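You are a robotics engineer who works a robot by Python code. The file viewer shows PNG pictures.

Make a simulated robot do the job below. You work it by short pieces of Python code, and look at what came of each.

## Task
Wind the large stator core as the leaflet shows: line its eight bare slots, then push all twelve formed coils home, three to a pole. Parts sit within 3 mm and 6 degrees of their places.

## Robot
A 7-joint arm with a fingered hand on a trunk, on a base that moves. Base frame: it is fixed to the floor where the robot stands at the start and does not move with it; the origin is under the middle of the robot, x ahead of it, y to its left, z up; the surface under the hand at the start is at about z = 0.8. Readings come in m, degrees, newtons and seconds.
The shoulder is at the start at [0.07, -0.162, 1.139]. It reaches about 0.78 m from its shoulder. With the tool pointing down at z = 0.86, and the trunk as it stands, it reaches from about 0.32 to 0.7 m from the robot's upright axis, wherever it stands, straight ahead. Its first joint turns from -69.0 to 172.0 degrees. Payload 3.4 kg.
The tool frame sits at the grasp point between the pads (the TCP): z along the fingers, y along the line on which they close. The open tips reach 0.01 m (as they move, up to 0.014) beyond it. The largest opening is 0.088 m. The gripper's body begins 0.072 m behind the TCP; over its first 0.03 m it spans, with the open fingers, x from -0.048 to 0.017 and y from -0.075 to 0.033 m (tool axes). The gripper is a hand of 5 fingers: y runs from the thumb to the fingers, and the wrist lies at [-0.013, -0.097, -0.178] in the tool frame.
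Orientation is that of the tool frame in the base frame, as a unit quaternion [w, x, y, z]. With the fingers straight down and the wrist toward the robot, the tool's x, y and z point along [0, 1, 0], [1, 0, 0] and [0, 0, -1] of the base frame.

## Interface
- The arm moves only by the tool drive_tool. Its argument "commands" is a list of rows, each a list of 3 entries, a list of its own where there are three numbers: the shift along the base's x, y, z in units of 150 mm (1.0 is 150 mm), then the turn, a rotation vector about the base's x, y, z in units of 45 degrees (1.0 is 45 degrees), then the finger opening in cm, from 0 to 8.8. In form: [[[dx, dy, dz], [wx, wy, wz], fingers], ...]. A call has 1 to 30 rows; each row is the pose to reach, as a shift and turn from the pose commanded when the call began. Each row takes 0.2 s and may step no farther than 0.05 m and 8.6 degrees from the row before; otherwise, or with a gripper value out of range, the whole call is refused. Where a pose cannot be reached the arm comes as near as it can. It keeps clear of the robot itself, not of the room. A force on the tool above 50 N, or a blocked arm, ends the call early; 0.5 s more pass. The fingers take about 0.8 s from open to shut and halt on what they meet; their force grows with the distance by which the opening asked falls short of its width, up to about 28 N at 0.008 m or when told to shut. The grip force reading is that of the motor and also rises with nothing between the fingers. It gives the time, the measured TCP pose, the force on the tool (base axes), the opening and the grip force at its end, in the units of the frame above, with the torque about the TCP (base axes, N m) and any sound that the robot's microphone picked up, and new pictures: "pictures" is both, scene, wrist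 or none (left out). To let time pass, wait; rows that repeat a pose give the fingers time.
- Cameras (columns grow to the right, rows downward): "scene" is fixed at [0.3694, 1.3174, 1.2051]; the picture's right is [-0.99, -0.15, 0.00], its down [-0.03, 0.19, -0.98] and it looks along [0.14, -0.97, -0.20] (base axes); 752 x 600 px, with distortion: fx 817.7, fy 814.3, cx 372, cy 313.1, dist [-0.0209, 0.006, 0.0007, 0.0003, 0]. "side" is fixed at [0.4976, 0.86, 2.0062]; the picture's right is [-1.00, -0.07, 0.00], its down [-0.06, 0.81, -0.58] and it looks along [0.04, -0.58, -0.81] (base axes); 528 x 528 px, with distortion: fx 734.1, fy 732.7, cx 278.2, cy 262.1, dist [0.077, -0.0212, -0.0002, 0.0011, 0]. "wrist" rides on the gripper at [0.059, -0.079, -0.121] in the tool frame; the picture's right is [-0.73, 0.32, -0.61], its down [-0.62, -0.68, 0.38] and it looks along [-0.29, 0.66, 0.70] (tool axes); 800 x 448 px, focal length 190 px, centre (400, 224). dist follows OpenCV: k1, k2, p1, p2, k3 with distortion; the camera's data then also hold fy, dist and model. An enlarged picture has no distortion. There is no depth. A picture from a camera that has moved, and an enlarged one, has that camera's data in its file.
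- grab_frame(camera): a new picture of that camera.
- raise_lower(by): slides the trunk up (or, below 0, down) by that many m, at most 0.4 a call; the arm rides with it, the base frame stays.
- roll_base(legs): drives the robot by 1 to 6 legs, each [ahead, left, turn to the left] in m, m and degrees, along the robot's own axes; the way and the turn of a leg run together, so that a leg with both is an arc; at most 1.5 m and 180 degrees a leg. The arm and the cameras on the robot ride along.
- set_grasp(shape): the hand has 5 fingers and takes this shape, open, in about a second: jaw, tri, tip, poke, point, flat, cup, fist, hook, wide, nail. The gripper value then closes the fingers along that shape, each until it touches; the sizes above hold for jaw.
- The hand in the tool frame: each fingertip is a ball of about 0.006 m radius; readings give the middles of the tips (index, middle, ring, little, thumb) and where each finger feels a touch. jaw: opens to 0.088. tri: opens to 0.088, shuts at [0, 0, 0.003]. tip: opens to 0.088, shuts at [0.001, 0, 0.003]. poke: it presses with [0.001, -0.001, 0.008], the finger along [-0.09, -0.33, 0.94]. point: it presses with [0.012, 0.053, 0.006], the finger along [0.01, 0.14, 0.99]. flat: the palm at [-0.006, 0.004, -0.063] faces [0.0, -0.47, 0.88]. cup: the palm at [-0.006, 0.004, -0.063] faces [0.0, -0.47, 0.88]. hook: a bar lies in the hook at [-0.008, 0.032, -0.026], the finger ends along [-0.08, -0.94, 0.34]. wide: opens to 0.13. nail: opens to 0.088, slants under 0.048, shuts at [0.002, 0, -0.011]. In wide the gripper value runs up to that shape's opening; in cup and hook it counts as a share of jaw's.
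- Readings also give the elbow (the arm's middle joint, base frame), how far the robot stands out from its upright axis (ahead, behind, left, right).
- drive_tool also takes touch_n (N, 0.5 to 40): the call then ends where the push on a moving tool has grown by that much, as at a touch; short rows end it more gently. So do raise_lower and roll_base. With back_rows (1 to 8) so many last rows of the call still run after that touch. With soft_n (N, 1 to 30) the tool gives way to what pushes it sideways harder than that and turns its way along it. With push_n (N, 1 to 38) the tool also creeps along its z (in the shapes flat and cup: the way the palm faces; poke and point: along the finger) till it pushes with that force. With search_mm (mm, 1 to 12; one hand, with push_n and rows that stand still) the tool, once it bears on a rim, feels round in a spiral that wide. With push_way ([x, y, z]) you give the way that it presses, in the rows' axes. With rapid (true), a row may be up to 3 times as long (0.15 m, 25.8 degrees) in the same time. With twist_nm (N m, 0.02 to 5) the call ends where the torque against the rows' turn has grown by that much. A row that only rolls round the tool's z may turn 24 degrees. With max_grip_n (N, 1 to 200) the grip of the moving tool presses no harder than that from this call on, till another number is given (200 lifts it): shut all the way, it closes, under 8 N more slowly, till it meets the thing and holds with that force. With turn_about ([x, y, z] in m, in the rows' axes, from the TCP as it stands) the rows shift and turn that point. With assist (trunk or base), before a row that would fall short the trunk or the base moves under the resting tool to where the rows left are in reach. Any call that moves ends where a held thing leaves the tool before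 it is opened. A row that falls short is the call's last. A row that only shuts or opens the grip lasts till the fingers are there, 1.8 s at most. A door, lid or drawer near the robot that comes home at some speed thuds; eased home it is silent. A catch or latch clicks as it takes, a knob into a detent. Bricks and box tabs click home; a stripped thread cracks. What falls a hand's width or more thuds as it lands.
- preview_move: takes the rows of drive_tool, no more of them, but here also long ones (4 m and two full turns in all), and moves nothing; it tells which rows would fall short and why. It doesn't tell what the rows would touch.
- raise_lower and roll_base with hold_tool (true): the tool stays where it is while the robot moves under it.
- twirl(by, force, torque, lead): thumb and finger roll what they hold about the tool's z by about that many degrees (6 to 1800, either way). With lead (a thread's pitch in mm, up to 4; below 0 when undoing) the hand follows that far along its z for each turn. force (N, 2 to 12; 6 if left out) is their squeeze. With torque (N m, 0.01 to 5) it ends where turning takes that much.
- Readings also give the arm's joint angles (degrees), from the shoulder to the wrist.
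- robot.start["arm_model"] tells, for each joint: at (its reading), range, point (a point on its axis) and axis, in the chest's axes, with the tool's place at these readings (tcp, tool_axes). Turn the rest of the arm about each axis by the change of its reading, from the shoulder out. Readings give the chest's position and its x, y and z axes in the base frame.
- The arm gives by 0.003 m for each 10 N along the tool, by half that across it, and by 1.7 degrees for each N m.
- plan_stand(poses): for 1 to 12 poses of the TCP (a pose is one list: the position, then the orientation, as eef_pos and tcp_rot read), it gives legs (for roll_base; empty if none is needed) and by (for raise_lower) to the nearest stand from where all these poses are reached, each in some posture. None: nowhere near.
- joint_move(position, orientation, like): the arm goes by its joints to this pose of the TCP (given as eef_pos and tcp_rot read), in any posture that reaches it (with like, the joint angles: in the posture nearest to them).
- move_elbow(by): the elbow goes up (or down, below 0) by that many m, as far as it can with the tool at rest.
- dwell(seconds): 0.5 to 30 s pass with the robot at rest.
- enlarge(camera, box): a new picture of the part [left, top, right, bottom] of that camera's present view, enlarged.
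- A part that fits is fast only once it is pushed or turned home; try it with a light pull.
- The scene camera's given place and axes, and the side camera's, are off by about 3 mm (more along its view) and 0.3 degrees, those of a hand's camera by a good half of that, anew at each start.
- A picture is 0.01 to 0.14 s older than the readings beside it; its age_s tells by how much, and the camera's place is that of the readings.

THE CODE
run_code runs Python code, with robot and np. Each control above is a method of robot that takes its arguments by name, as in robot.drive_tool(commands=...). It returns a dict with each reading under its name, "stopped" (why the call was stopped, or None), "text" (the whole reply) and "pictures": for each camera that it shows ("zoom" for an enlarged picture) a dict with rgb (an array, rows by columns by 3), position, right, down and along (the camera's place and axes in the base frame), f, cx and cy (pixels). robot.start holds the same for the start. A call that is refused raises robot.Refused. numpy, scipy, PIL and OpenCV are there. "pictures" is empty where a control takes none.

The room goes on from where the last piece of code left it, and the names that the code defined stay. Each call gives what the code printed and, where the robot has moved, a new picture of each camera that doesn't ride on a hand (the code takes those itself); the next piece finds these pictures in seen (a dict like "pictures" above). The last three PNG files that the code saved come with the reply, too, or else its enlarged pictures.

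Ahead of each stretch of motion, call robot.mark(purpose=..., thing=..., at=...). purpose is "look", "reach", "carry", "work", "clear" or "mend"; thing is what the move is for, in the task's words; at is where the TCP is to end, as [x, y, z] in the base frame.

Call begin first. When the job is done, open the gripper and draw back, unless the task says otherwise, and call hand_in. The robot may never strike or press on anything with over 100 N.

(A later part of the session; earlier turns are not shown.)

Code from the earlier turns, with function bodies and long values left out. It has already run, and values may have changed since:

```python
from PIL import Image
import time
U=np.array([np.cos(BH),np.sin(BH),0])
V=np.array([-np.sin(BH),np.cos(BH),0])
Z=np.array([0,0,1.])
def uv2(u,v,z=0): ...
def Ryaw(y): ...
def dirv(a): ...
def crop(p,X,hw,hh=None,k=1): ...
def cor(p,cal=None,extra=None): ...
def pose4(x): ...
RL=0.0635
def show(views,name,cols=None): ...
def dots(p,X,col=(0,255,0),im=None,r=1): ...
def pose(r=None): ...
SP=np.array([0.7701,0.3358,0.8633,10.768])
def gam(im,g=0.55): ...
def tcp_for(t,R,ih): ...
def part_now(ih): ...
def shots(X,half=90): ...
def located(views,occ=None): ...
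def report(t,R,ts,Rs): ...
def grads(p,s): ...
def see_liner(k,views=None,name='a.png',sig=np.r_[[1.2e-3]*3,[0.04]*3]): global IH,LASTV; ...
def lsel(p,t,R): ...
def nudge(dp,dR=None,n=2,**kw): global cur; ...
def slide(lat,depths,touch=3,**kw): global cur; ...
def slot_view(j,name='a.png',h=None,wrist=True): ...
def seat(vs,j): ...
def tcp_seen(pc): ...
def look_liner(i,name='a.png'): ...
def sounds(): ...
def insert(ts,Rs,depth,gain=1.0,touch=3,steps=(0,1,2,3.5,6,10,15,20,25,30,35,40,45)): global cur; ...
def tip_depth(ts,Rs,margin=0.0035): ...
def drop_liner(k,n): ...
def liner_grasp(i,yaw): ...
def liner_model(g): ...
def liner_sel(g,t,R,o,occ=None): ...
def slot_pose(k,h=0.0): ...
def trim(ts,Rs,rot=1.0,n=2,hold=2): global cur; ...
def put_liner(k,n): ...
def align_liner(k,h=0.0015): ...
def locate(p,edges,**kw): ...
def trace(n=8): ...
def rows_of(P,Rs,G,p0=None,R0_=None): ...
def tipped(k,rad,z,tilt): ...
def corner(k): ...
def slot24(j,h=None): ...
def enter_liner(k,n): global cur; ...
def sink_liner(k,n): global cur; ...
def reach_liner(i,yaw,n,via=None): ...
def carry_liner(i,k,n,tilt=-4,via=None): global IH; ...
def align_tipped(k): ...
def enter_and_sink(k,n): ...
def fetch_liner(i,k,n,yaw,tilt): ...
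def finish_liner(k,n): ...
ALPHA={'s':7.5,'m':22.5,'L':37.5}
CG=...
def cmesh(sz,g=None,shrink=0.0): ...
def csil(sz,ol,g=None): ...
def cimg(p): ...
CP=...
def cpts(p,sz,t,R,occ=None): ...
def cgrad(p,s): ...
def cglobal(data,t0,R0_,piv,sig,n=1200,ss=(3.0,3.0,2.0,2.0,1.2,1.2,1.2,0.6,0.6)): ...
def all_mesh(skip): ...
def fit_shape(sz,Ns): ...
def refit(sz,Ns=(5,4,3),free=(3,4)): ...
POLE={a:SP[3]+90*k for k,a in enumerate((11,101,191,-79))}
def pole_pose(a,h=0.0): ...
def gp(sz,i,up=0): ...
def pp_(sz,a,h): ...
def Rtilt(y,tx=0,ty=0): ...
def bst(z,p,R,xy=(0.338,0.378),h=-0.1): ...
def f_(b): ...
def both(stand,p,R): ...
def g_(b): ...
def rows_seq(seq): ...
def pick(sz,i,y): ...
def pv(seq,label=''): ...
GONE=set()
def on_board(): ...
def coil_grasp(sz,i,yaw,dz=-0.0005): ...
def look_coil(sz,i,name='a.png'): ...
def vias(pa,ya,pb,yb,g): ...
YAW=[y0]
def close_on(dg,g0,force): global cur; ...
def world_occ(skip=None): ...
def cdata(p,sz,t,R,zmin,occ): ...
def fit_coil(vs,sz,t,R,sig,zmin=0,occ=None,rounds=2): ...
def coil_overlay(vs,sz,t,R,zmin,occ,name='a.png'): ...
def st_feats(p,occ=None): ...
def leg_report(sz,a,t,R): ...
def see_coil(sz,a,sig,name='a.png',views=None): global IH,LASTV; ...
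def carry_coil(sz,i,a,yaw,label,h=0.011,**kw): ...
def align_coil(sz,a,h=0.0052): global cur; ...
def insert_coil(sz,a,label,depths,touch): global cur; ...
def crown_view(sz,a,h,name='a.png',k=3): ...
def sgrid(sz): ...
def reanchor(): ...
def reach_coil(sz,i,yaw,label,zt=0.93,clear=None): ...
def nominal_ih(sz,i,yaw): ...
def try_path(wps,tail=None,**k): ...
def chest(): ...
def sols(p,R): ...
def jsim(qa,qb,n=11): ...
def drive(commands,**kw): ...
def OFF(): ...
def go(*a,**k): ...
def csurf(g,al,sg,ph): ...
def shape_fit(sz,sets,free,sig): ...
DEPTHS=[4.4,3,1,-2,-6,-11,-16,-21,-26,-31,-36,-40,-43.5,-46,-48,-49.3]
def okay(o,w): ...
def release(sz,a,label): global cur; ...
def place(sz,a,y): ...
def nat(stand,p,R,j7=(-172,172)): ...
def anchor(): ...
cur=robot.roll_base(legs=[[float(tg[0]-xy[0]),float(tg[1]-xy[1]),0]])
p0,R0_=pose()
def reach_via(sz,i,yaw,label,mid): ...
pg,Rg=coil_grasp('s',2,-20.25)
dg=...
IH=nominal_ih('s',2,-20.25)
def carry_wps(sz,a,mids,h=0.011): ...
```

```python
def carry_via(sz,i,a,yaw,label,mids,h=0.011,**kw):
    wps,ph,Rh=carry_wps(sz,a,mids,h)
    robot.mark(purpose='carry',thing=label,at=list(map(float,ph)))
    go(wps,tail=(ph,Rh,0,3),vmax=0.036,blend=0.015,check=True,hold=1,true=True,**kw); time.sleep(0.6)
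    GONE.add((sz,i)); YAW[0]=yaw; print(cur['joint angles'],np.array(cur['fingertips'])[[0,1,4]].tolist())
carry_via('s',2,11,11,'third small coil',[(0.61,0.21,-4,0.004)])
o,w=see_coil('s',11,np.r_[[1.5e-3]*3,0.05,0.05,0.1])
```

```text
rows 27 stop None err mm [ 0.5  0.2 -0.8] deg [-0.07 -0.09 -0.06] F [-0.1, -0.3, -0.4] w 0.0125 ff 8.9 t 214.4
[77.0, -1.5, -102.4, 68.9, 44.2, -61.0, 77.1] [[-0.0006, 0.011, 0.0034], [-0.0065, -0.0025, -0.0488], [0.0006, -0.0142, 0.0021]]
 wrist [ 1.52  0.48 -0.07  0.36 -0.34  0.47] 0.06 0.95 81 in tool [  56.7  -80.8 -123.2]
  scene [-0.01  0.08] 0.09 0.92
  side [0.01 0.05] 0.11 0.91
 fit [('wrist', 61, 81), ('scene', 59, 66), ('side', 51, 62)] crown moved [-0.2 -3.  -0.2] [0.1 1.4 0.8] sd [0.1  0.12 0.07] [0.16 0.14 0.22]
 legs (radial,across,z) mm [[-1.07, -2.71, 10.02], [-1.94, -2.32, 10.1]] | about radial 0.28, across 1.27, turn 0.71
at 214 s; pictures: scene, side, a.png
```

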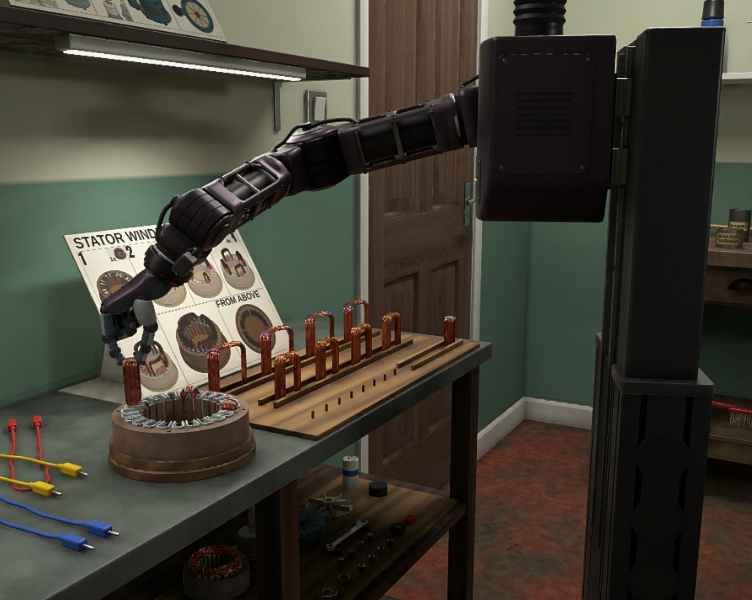

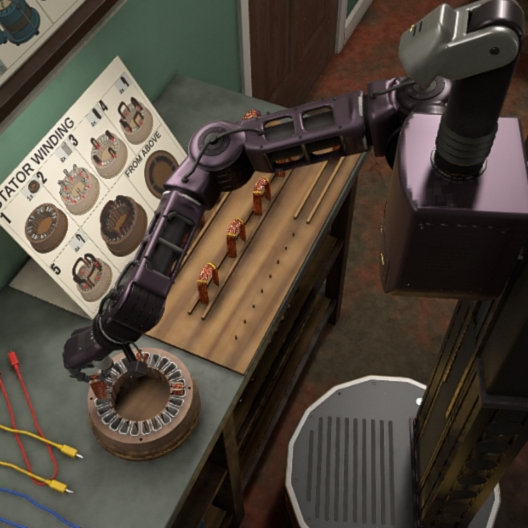

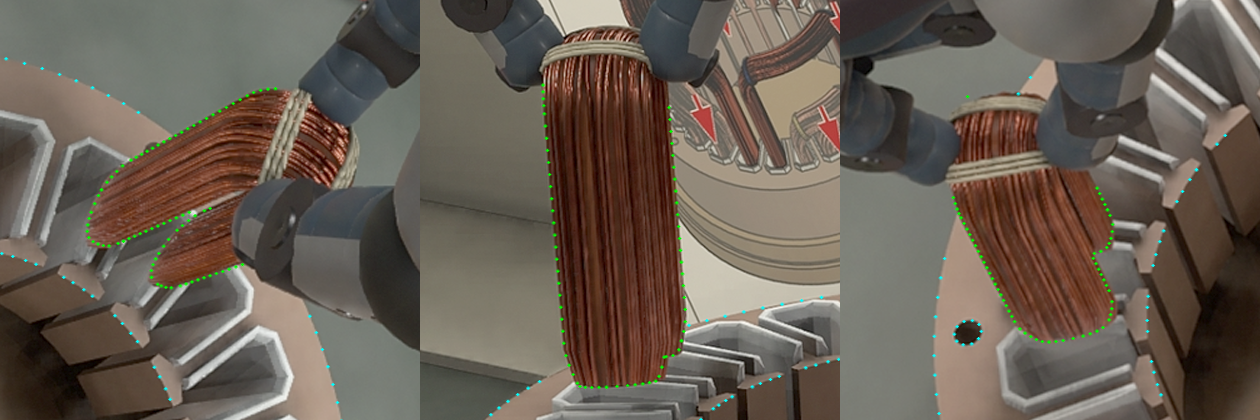

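```python
def finish(sz,a,label):
    o,w=align_coil(sz,a)
    if not okay(o,w): print('NOT OK'); return False
    insert_coil(sz,a,label,DEPTHS,5)
    h=part_now(IH)[0][2]-SP[2]; print('h',h)
    if h<-0.045: release(sz,a,label); return True
    return False
finish('s',11,'third small coil')
```

```text
align F [0.4, 0.2, 0.1] None 0.0125 215.5 [73.0, -1.7, -98.0, 68.2, 38.9, -63.1, 75.7]
 wrist [ 0.72 -0.52 -0.17 -0.15  0.31 -0.24] 0.08 0.96 83 in tool [  58.   -80.4 -123.2]
  scene [-0.    0.14] 0.1 0.93
  side [0.01 0.05] 0.11 0.96
 fit [('wrist', 68, 82), ('scene', 59, 66), ('side', 47, 63)] crown moved [ 0.1  1.4 -0.1] [0.1 0.  0.1] sd [0.1  0.12 0.08] [0.16 0.14 0.21]
 legs (radial,across,z) mm [[-0.63, 0.88, 5.29], [-0.48, 1.03, 5.36]] | about radial 0.25, across 0.38, turn 0.34
insert: legs at about -48.1 F [0.3, 0.3, 2.0] | None w 0.0126 t 219.0 []
h -0.04808078615608613
open [-0.1, 0.5, 0.1] 0.0293 [] None
 wrist [ 0.35 -0.61 -1.06  0.   -0.38 -0.29] 0.08 0.95 37 in tool [  58.5  -81.1 -123.6]
  scene [0.03 0.07] 0.1 0.91
  side [-0.01  0.03] 0.11 0.86
at 220 s; pictures: scene, side, a.png, b.png
```

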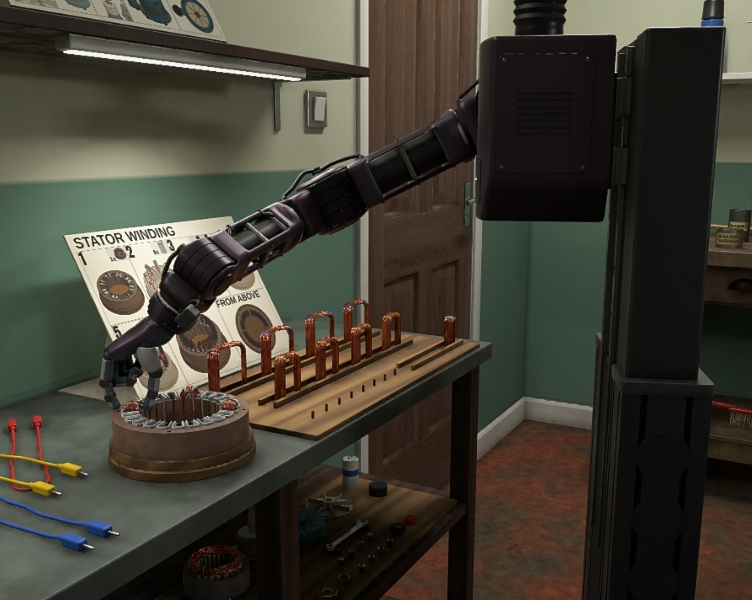

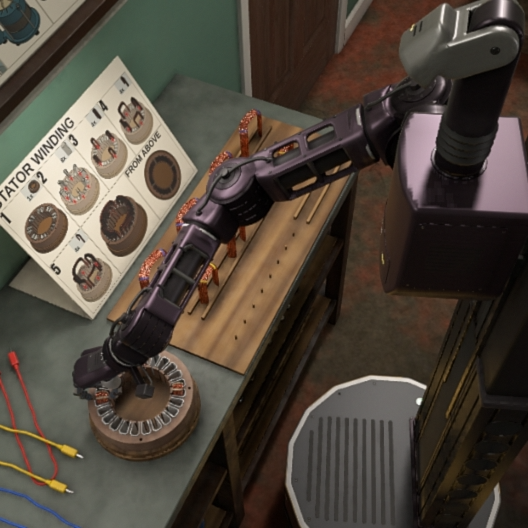

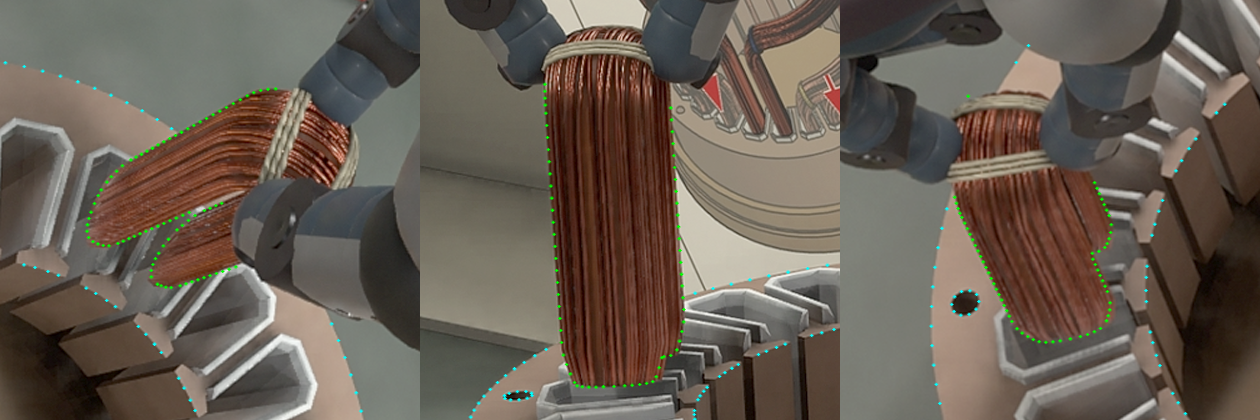

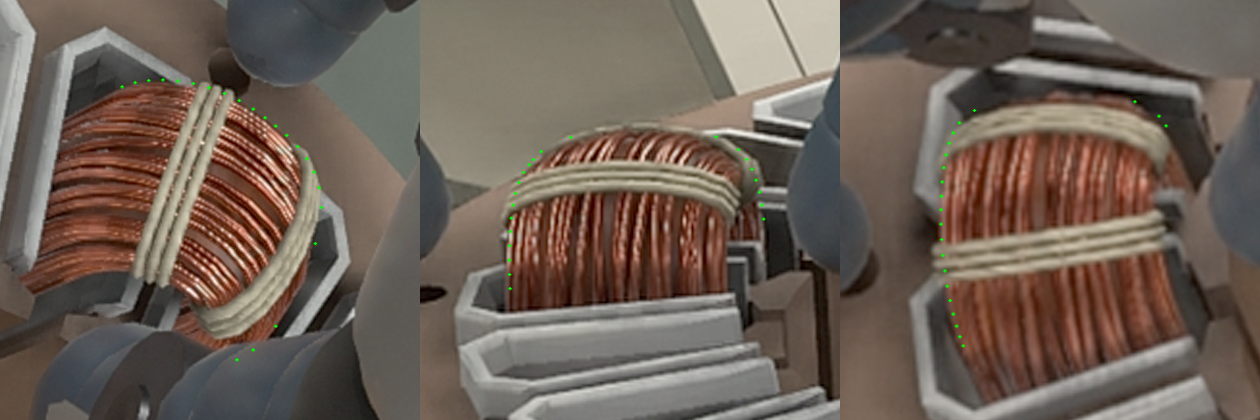

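```python
p0,R0_=pose(); pg,Rg=coil_grasp('s',3,-20.25)
mid=[(np.r_[p0[:2],0.925],R0_,3.0),(uv2(0.61,0.2,0.935),Ryaw(0),3.2),(uv2(pg@U+0.004,pg@V+0.01,0.92),Ryaw(-20.25),3.6)]
print(try_path(mid+[(pg+0.018*Z,Rg,3.6)],(pg,Rg)))
dg=reach_via('s',3,-20.25,'fourth small coil',mid)
```

```text
(25, 'every row is in reach')
rows 25 stop None err mm [ 0.  -0.7 -0.6] deg [ 0.04 -0.25 -0.02] F [0.0, 0.4, -0.4] w 0.0331 ff 0.1 t 226.3
 wrist [-0.66 -1.31 -0.23 -0.09  0.12  0.03] inliers 58 of 72 seen-read [1.  1.1 0.3]
to go (tool axes) [-0.72 -0.81 -0.34] [82.7, 120.1, -137.0, 109.1, -2.8, -10.4, 87.3]
at 226 s; pictures: scene, side, a.png
```

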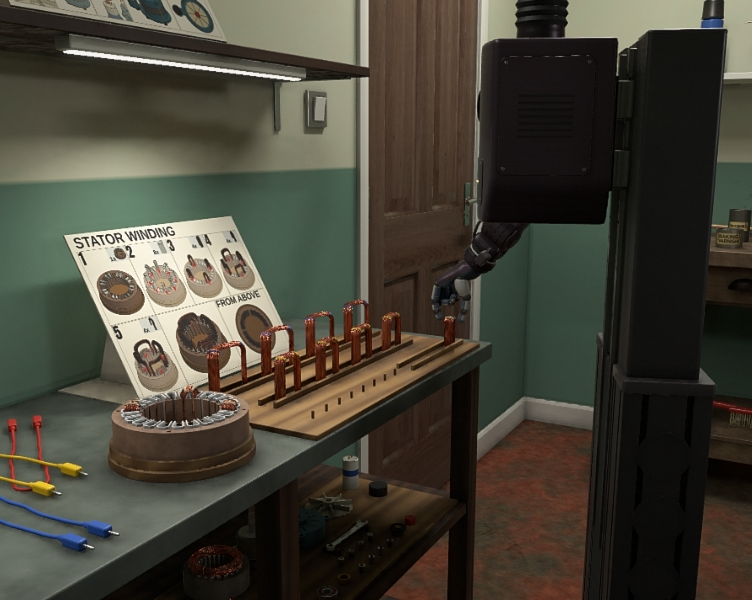

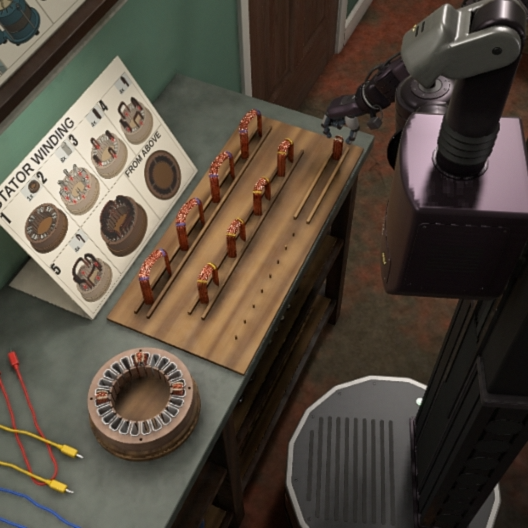

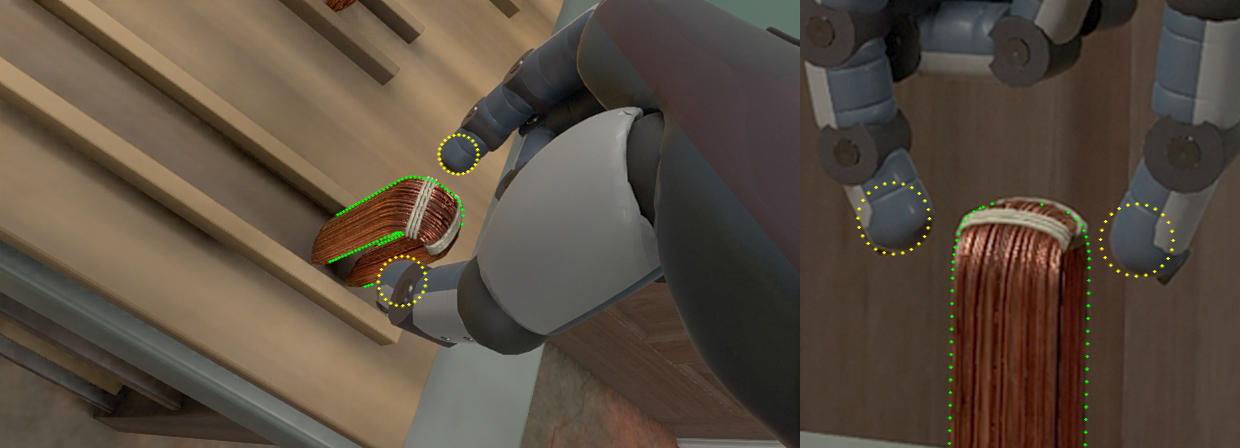

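```python
close_on(dg,2.6,9); IH=nominal_ih('s',3,-20.25); time.sleep(0.3)
for mids in ([(0.60,0.2,40,0.004)],[(0.60,0.2,20,0.004)],[(0.61,0.22,10,0.004)]):
    wps,ph,Rh=carry_wps('s',101,mids); print(mids,try_path(wps,(ph,Rh)))
print([ (a[0].round(1),np.degrees(a[2]).round(0)) if a else None for a in [max([s for s in sols(ph,Rh) if np.sign(s[2][5])==g],key=lambda s:s[0],default=None) for g in (-1,1)]])
```

```text
grip w 0.0116 ff 9.1 F [-0.1, 0.3, 0.5] [[0.0003, 0.0109, 0.0039], [0.0006, -0.0149, 0.0017]] [[-0.0001, 0.0069, 0.0041], None, None, None, [-0.0002, -0.01, 0.0024]]
[(0.6, 0.2, 40, 0.004)] (26, 'every row is in reach')
[(0.6, 0.2, 20, 0.004)] (26, 'every row is in reach')
[(0.61, 0.22, 10, 0.004)] (26, 'every row is in reach')
[(np.float64(18.0), array([ 71.,  -5., -89.,  51., 104., -56., -55.])), (np.float64(18.0), array([ 71.,  -5., -89.,  51., -76.,  56., 125.]))]
at 228 s; pictures: scene, side
```

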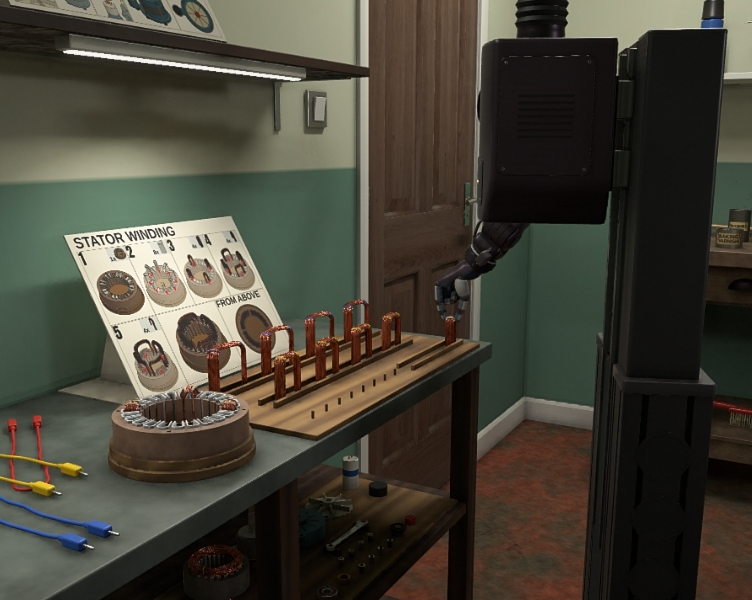

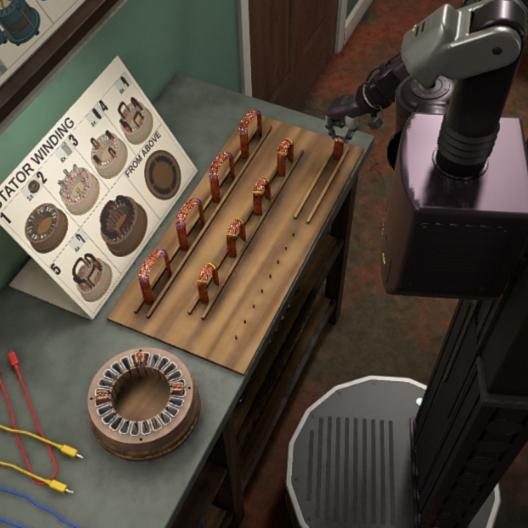

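```python
carry_via('s',3,101,101,'fourth small coil',[(0.605,0.21,25,0.004)])
o,w=see_coil('s',101,np.r_[[1.5e-3]*3,0.05,0.05,0.1])
```

```text
rows 29 stop None err mm [ 1.3 -1.3 -0.2] deg [ 0.27 -0.43 -0.21] F [0.0, 0.2, -0.8] w 0.0124 ff 8.7 t 234.8
[68.2, -4.4, -84.0, 52.9, 97.0, -57.3, -53.4] [[-0.0003, 0.01, 0.0031], [-0.0066, -0.0017, -0.05], [0.0006, -0.0149, 0.0017]]
 wrist [-0.5  -2.54  0.75 -1.21  0.45 -0.94] 0.07 0.93 83 in tool [  59.8  -78.8 -122.5]
  scene [0.03 0.04] 0.09 0.94
  side [0.02 0.05] 0.06 0.96
 fit [('wrist', 54, 83), ('scene', 72, 118), ('side', 47, 62)] crown moved [-1.8 -1.2 -0.1] [ 0.5 -0.6  2.1] sd [0.07 0.13 0.09] [0.19 0.1  0.25]
 legs (radial,across,z) mm [[-1.41, -0.4, 10.88], [-2.0, 0.03, 10.53]] | about radial -1.20, across -0.58, turn 1.86
at 235 s; pictures: scene, side, a.png
```

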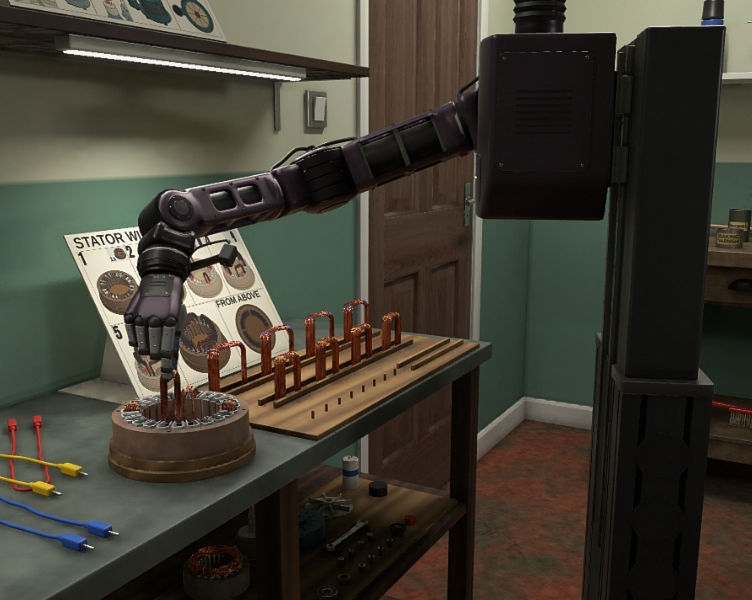

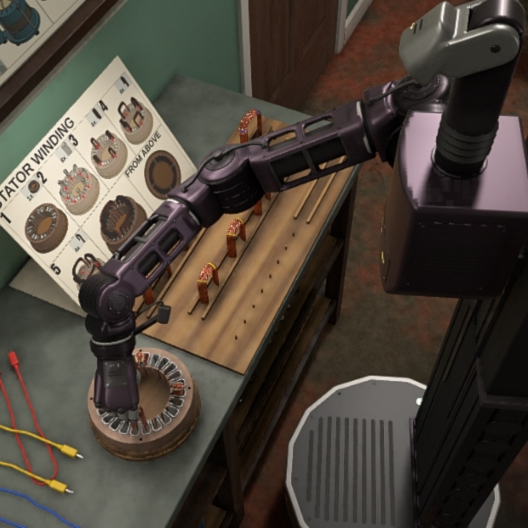

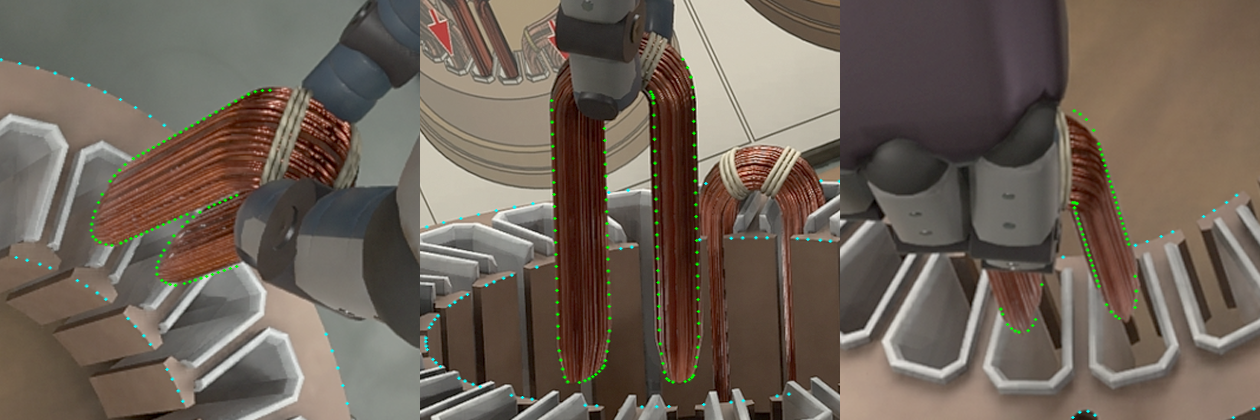

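```python
finish('s',101,'fourth small coil')
```

```text
align F [0.0, -0.4, -1.8] None 0.0124 235.9 [67.9, -5.9, -84.1, 50.0, 97.0, -57.5, -52.6]
 wrist [-1.47 -0.59  1.64 -0.52  0.67 -0.63] 0.06 0.87 79 in tool [  59.1  -79.9 -120.6]
  scene [0.03 0.01] 0.1 0.94
  side [-0.07 -0.05] 0.06 0.98
 fit [('wrist', 66, 85), ('scene', 77, 121), ('side', 46, 64)] crown moved [ 0.9 -1.  -1.6] [ 0.1 -0.6  0. ] sd [0.06 0.11 0.1 ] [0.17 0.1  0.24]
 legs (radial,across,z) mm [[0.08, -0.19, 5.26], [0.02, -0.2, 5.14]] | about radial -0.41, across 0.00, turn 0.02
insert: legs at about -49.8 F [0.3, 0.4, 0.2] | None w 0.0125 t 239.4 []
h -0.04979148675128264
open [0.7, 0.0, -0.4] 0.0276 [] None
 wrist [-0.8  -0.33 -0.25 -0.6   0.26  0.06] 0.18 0.8 46 in tool [  59.   -81.1 -122.2]
  scene [0.01 0.1 ] 0.11 0.9
  side [-0.09 -0.05] 0.07 0.88
at 241 s; pictures: scene, side, a.png, b.png
```

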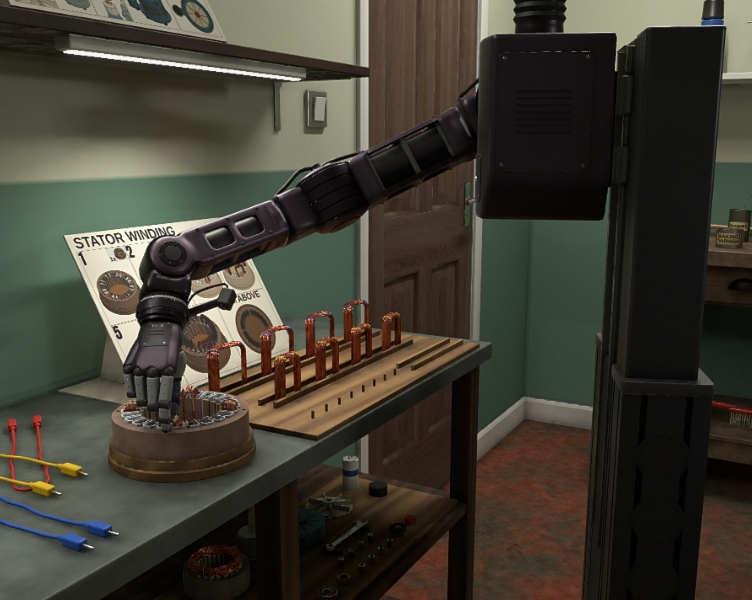

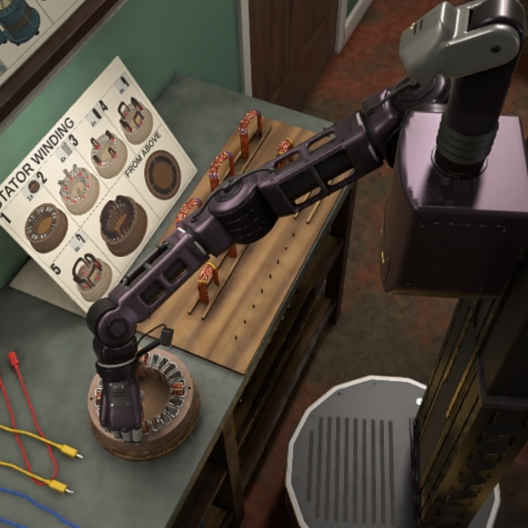

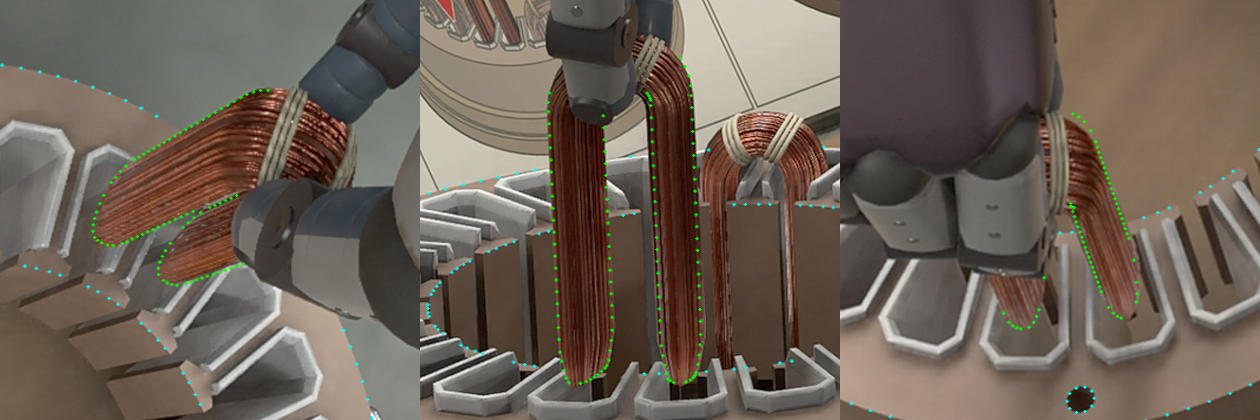

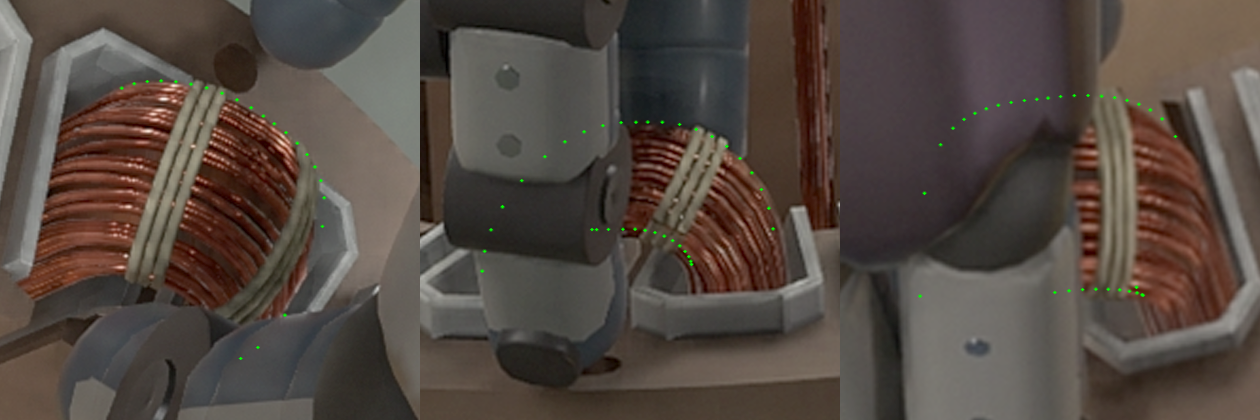

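```python
def best(p,R):
    return [ (round(float(a[0]),1),np.degrees(a[2]).round(0).astype(int).tolist()) if a else None for a in [max([s for s in sols(p,R) if np.sign(s[2][5])==g],key=lambda s:s[0],default=None) for g in (-1,1)]]
for i in range(4):
    for y in (159.75,-20.25):
        pg,Rg=coil_grasp('m',i,y); print('m',i,y,best(pg,Rg),'| up',best(pg+0.09*Z,Rg)[0])
pv(pick('m',0,159.75)+place('m',-79,101)+pick('m',1,159.75)+place('m',191,11),'m0,m1')
print(cur['joint angles'])
```

```text
m 0 159.75 [(11.8, [86, 25, -130, 74, 136, -69, -132]), (11.8, [86, 25, -130, 74, -44, 69, 48])] | up (10.3, [102, 26, -136, 85, 144, -71, -130])
m 0 -20.25 [(5.5, [89, 27, -140, 121, 28, -76, 141]), (5.5, [89, 27, -140, 121, -152, 76, -39])] | up (5.3, [108, 27, -142, 132, 40, -74, 141])
m 1 159.75 [(10.3, [87, 44, -131, 84, 126, -71, -137]), (10.3, [87, 44, -131, 84, -54, 71, 43])] | up (5.6, [105, 47, -137, 95, 132, -75, -134])
m 1 -20.25 [(9.4, [81, 59, -133, 129, 11, -72, 122]), None] | up (2.9, [102, 65, -137, 141, 25, -75, 114])
m 2 159.75 [(7.0, [90, 58, -137, 84, 122, -74, -151]), (7.0, [90, 58, -137, 84, -58, 74, 29])] | up None
m 2 -20.25 [(18.5, [70, 86, -122, 126, 4, -51, 106]), None] | up (6.6, [-25, 113, -26, 137, 9, -48, 120])
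m 3 159.75 [(1.8, [89, 67, -139, 72, 120, -79, -169]), (1.8, [89, 67, -139, 72, -60, 79, 11])] | up None
m 3 -20.25 [(32.1, [-12, 101, -53, 112, -20, -28, 133]), (17.9, [-48, 113, -31, 112, 145, 36, -18])] | up (21.4, [12, 114, -67, 123, -1, -22, 117])
m0,m1 12 | every row is in reach
[62.2, -11.9, -82.0, 34.7, 97.6, -56.5, -64.7]
at 241 s; pictures: scene, side
```

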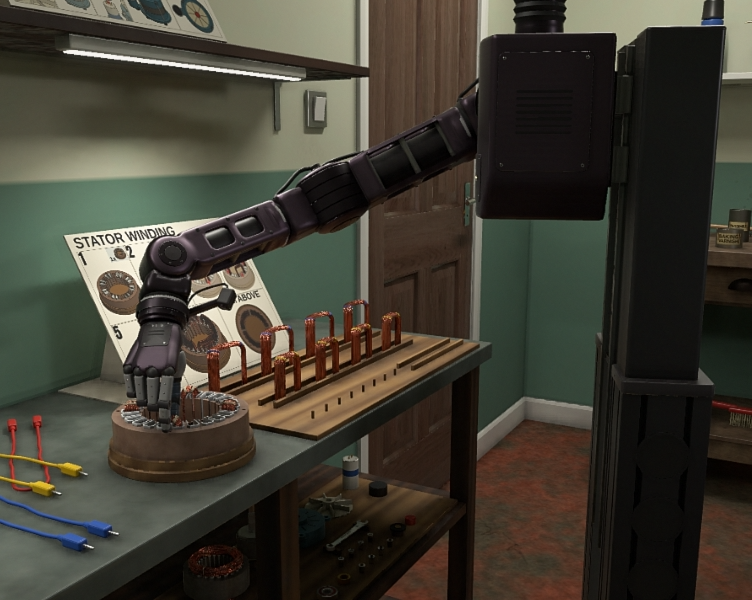

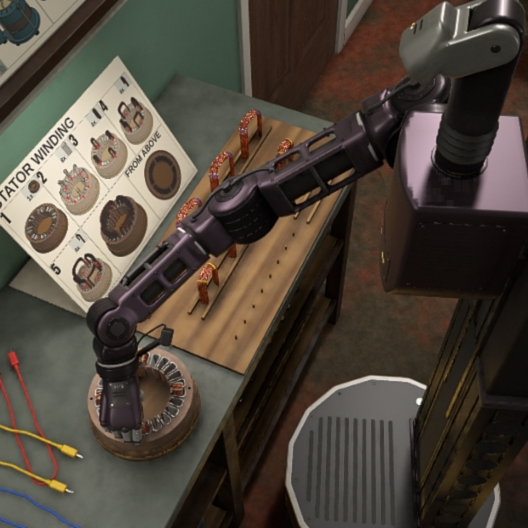

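```python
dg=reach_coil('m',0,159.75,'first medium coil',zt=0.93)
```

```text
rows 15 stop None err mm [-1.  -1.   0.6] deg [ 0.32 -0.06  0.05] F [0.1, 0.3, -0.3] w 0.0312 ff 0.0 t 244.0
 wrist [ 0.59 -0.74  0.97 -0.2  -0.3  -0.11] inliers 87 of 110 seen-read [-1.2  0.7  0. ]
to go (tool axes) [-1.02 -1.94  0.56] [80.7, 28.2, -118.3, 74.8, 125.9, -74.6, -126.6]
at 244 s; pictures: scene, side, a.png
```

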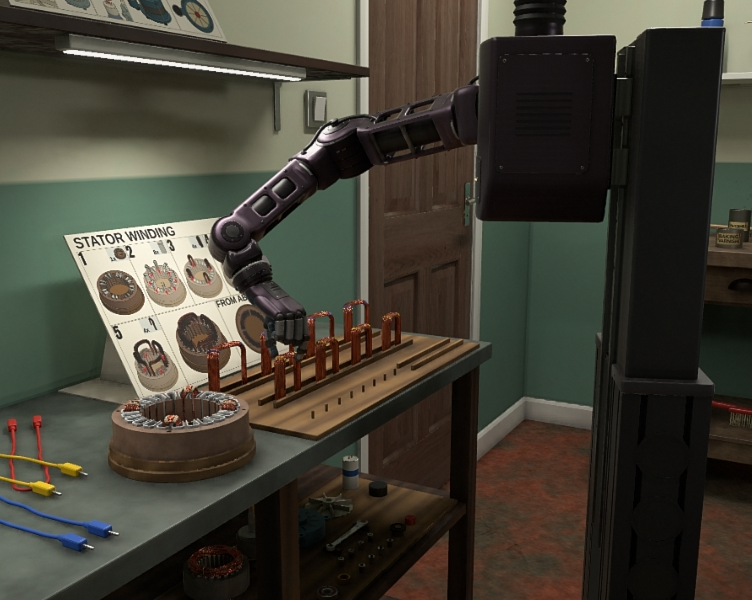

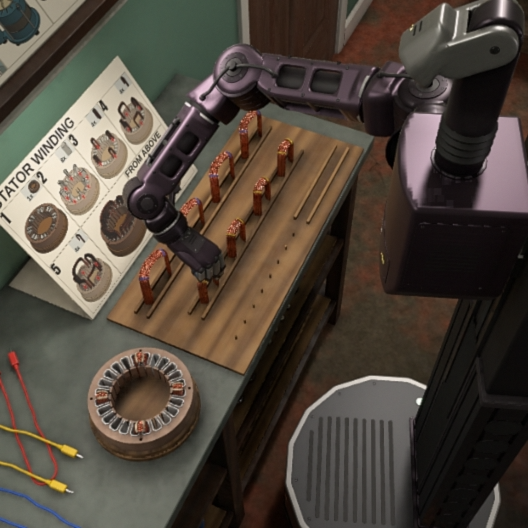

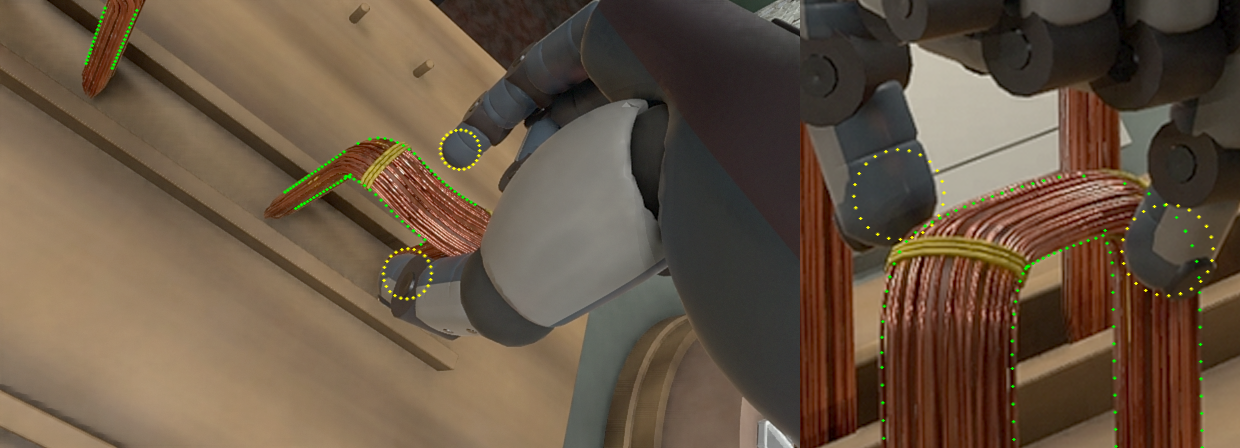

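```python
close_on(dg,2.6,9); IH=nominal_ih('m',0,159.75); time.sleep(0.4)
def held_view(sz,i,name='a.png'):
    t0,R0c=pose4(CP[sz][i]); c0=t0+CG[sz][3]*0.6e-3*Z; ims=[]
    for p in shots(c0,135):
        p=cor(p); px=p['f']/((c0-p['position'])@p['along']); hw=int({'s':0.04,'m':0.05,'L':0.06}[sz]*px); q=crop(p,c0,hw,hw,210/hw)
        ims.append(dots(q,cpts(p,sz,t0,R0c)[2]@R0c.T+t0,im=gam(q['rgb'],0.7)))
    show(ims,name)
held_view('m',0)
```

```text
grip w 0.0131 ff 9.2 F [0.0, 0.1, -0.6] [[0.0001, 0.0106, 0.0035], [0.0006, -0.0153, 0.0019]] [[-0.0009, 0.0069, 0.0035], None, None, None, [-0.0004, -0.0114, 0.0026]]
at 246 s; pictures: scene, side, a.png
```

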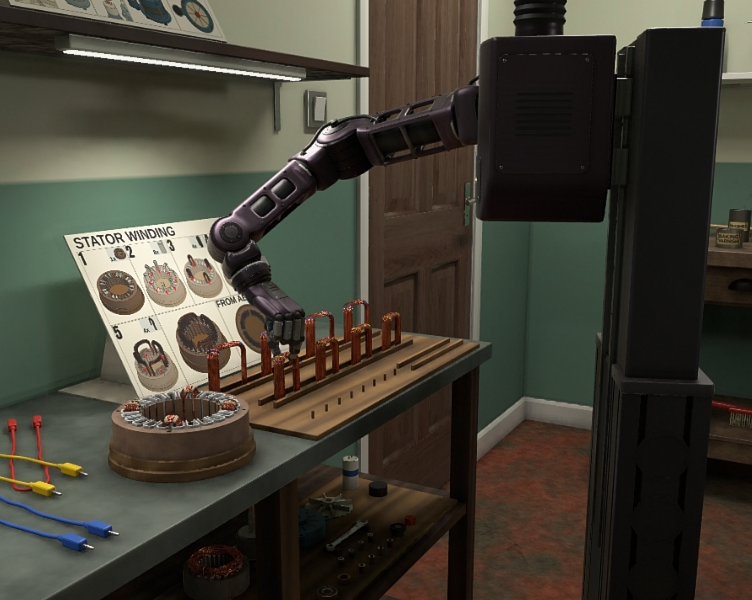

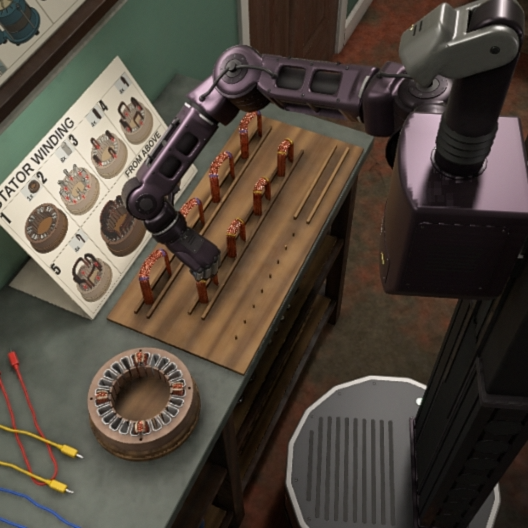

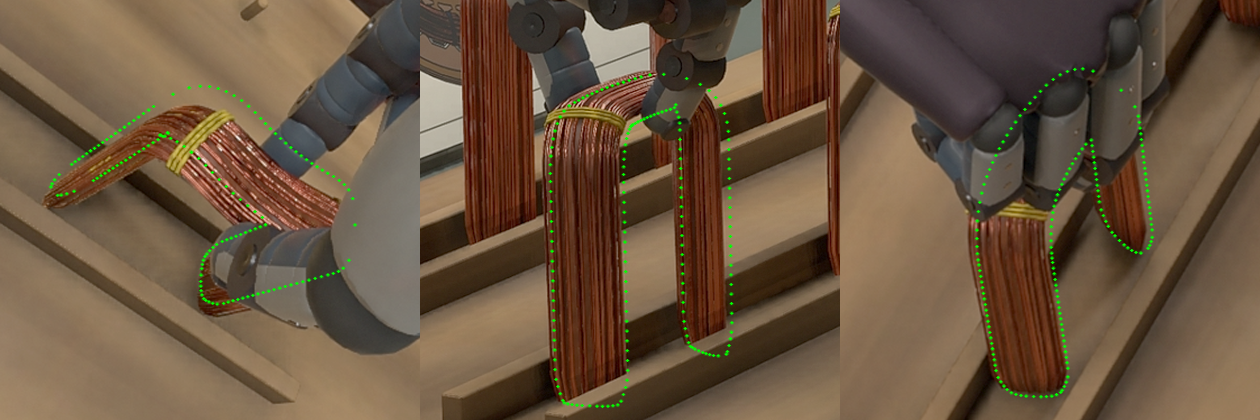

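```python
carry_coil('m',0,-79,101,'first medium coil')
o,w=see_coil('m',-79,np.r_[[1.5e-3]*3,0.05,0.05,0.1])
```

```text
rows 16 stop None err mm [ 1.2 -1.3 -1.4] deg [-0.25  0.21  0.02] F [-0.8, 0.4, -1.6] w 0.0126 ff 8.8 t 249.0
[83.9, 12.5, -112.4, 65.0, 132.8, -46.4, -70.1] [[-0.0007, 0.0102, 0.0034], [-0.007, -0.0023, -0.0492], [0.0006, -0.0153, 0.0019]]
 wrist [ 0.13 -2.06  0.29 -0.6  -0.74 -0.81] 0.07 0.98 163 in tool [  59.2  -79.3 -123.1]
  scene [0.06 0.08] 0.12 0.88
  side [-0.01  0.04] 0.06 0.97
 fit [('wrist', 65, 88), ('scene', 97, 145), ('side', 101, 119)] crown moved [-0.9 -1.   1.4] [-1.3 -0.4 -0.2] sd [0.06 0.09 0.07] [0.14 0.08 0.15]
 legs (radial,across,z) mm [[3.89, 1.36, 10.85], [3.88, -1.86, 10.79]] | about radial -0.08, across -1.58, turn -0.22
at 249 s; pictures: scene, side, a.png
```

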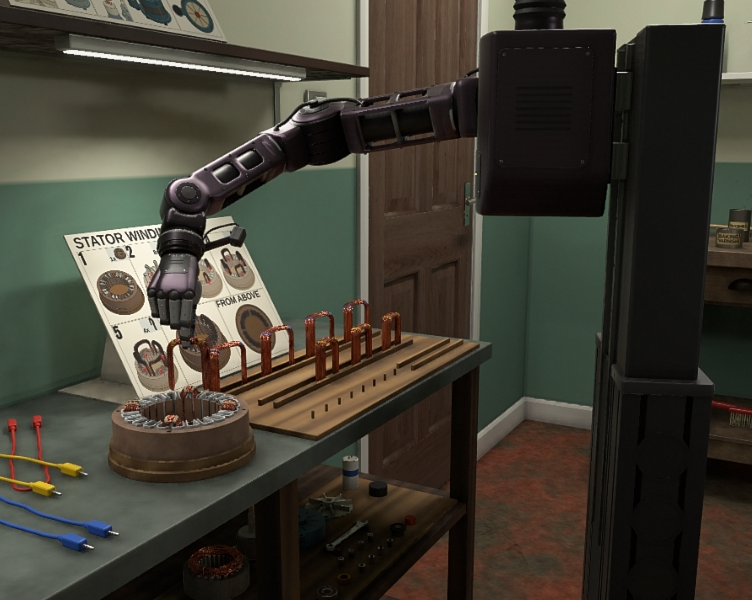

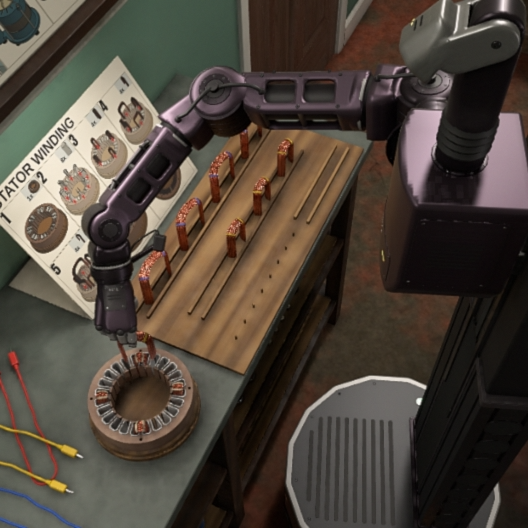

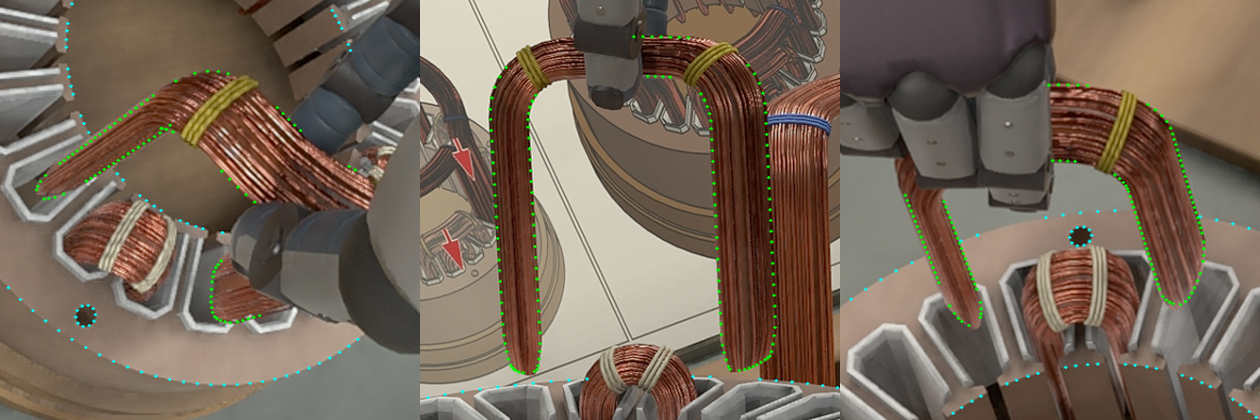

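```python
o,w=align_coil('m',-79); print(okay(o,w))
def leg_views(sz,a,name='b.png',views=None):
    ims=[]; t,R=part_now(IH)
    for s in (-1,1):
        c=SP[:3]+RL*dirv(POLE[a]+s*ALPHA[sz])+0.004*Z; row=[]
        for p in shots(c,60):
            p=cor(p); px=p['f']/((c-p['position'])@p['along']); hw=max(int(0.018*px),8); q=crop(p,c,hw,hw,160/hw); row.append(np.array(Image.fromarray(gam(q['rgb'],0.7)).resize((320,320))))
        ims.append(np.hstack(row))
    Image.fromarray(np.vstack(ims)).save(name)
leg_views('m',-79)
```

```text
align F [-0.5, 1.1, -0.2] None 0.0126 250.1 [82.1, 12.6, -110.9, 63.7, 133.2, -46.5, -72.0]
 wrist [-1.45 -1.05 -0.43 -0.76  0.02  0.2 ] 0.08 0.96 162 in tool [  59.9  -80.9 -122.2]
  scene [0.06 0.07] 0.12 0.9
  side [0.03 0.08] 0.07 0.96
 fit [('wrist', 75, 91), ('scene', 97, 146), ('side', 102, 120)] crown moved [-0.4 -1.7 -1. ] [-0.1 -0.4  0.2] sd [0.06 0.08 0.06] [0.12 0.08 0.15]
 legs (radial,across,z) mm [[-0.45, 0.47, 4.9], [0.11, 0.61, 5.18]] | about radial 0.33, across -0.13, turn -0.12
True
at 250 s; pictures: scene, side, a.png, b.png
```

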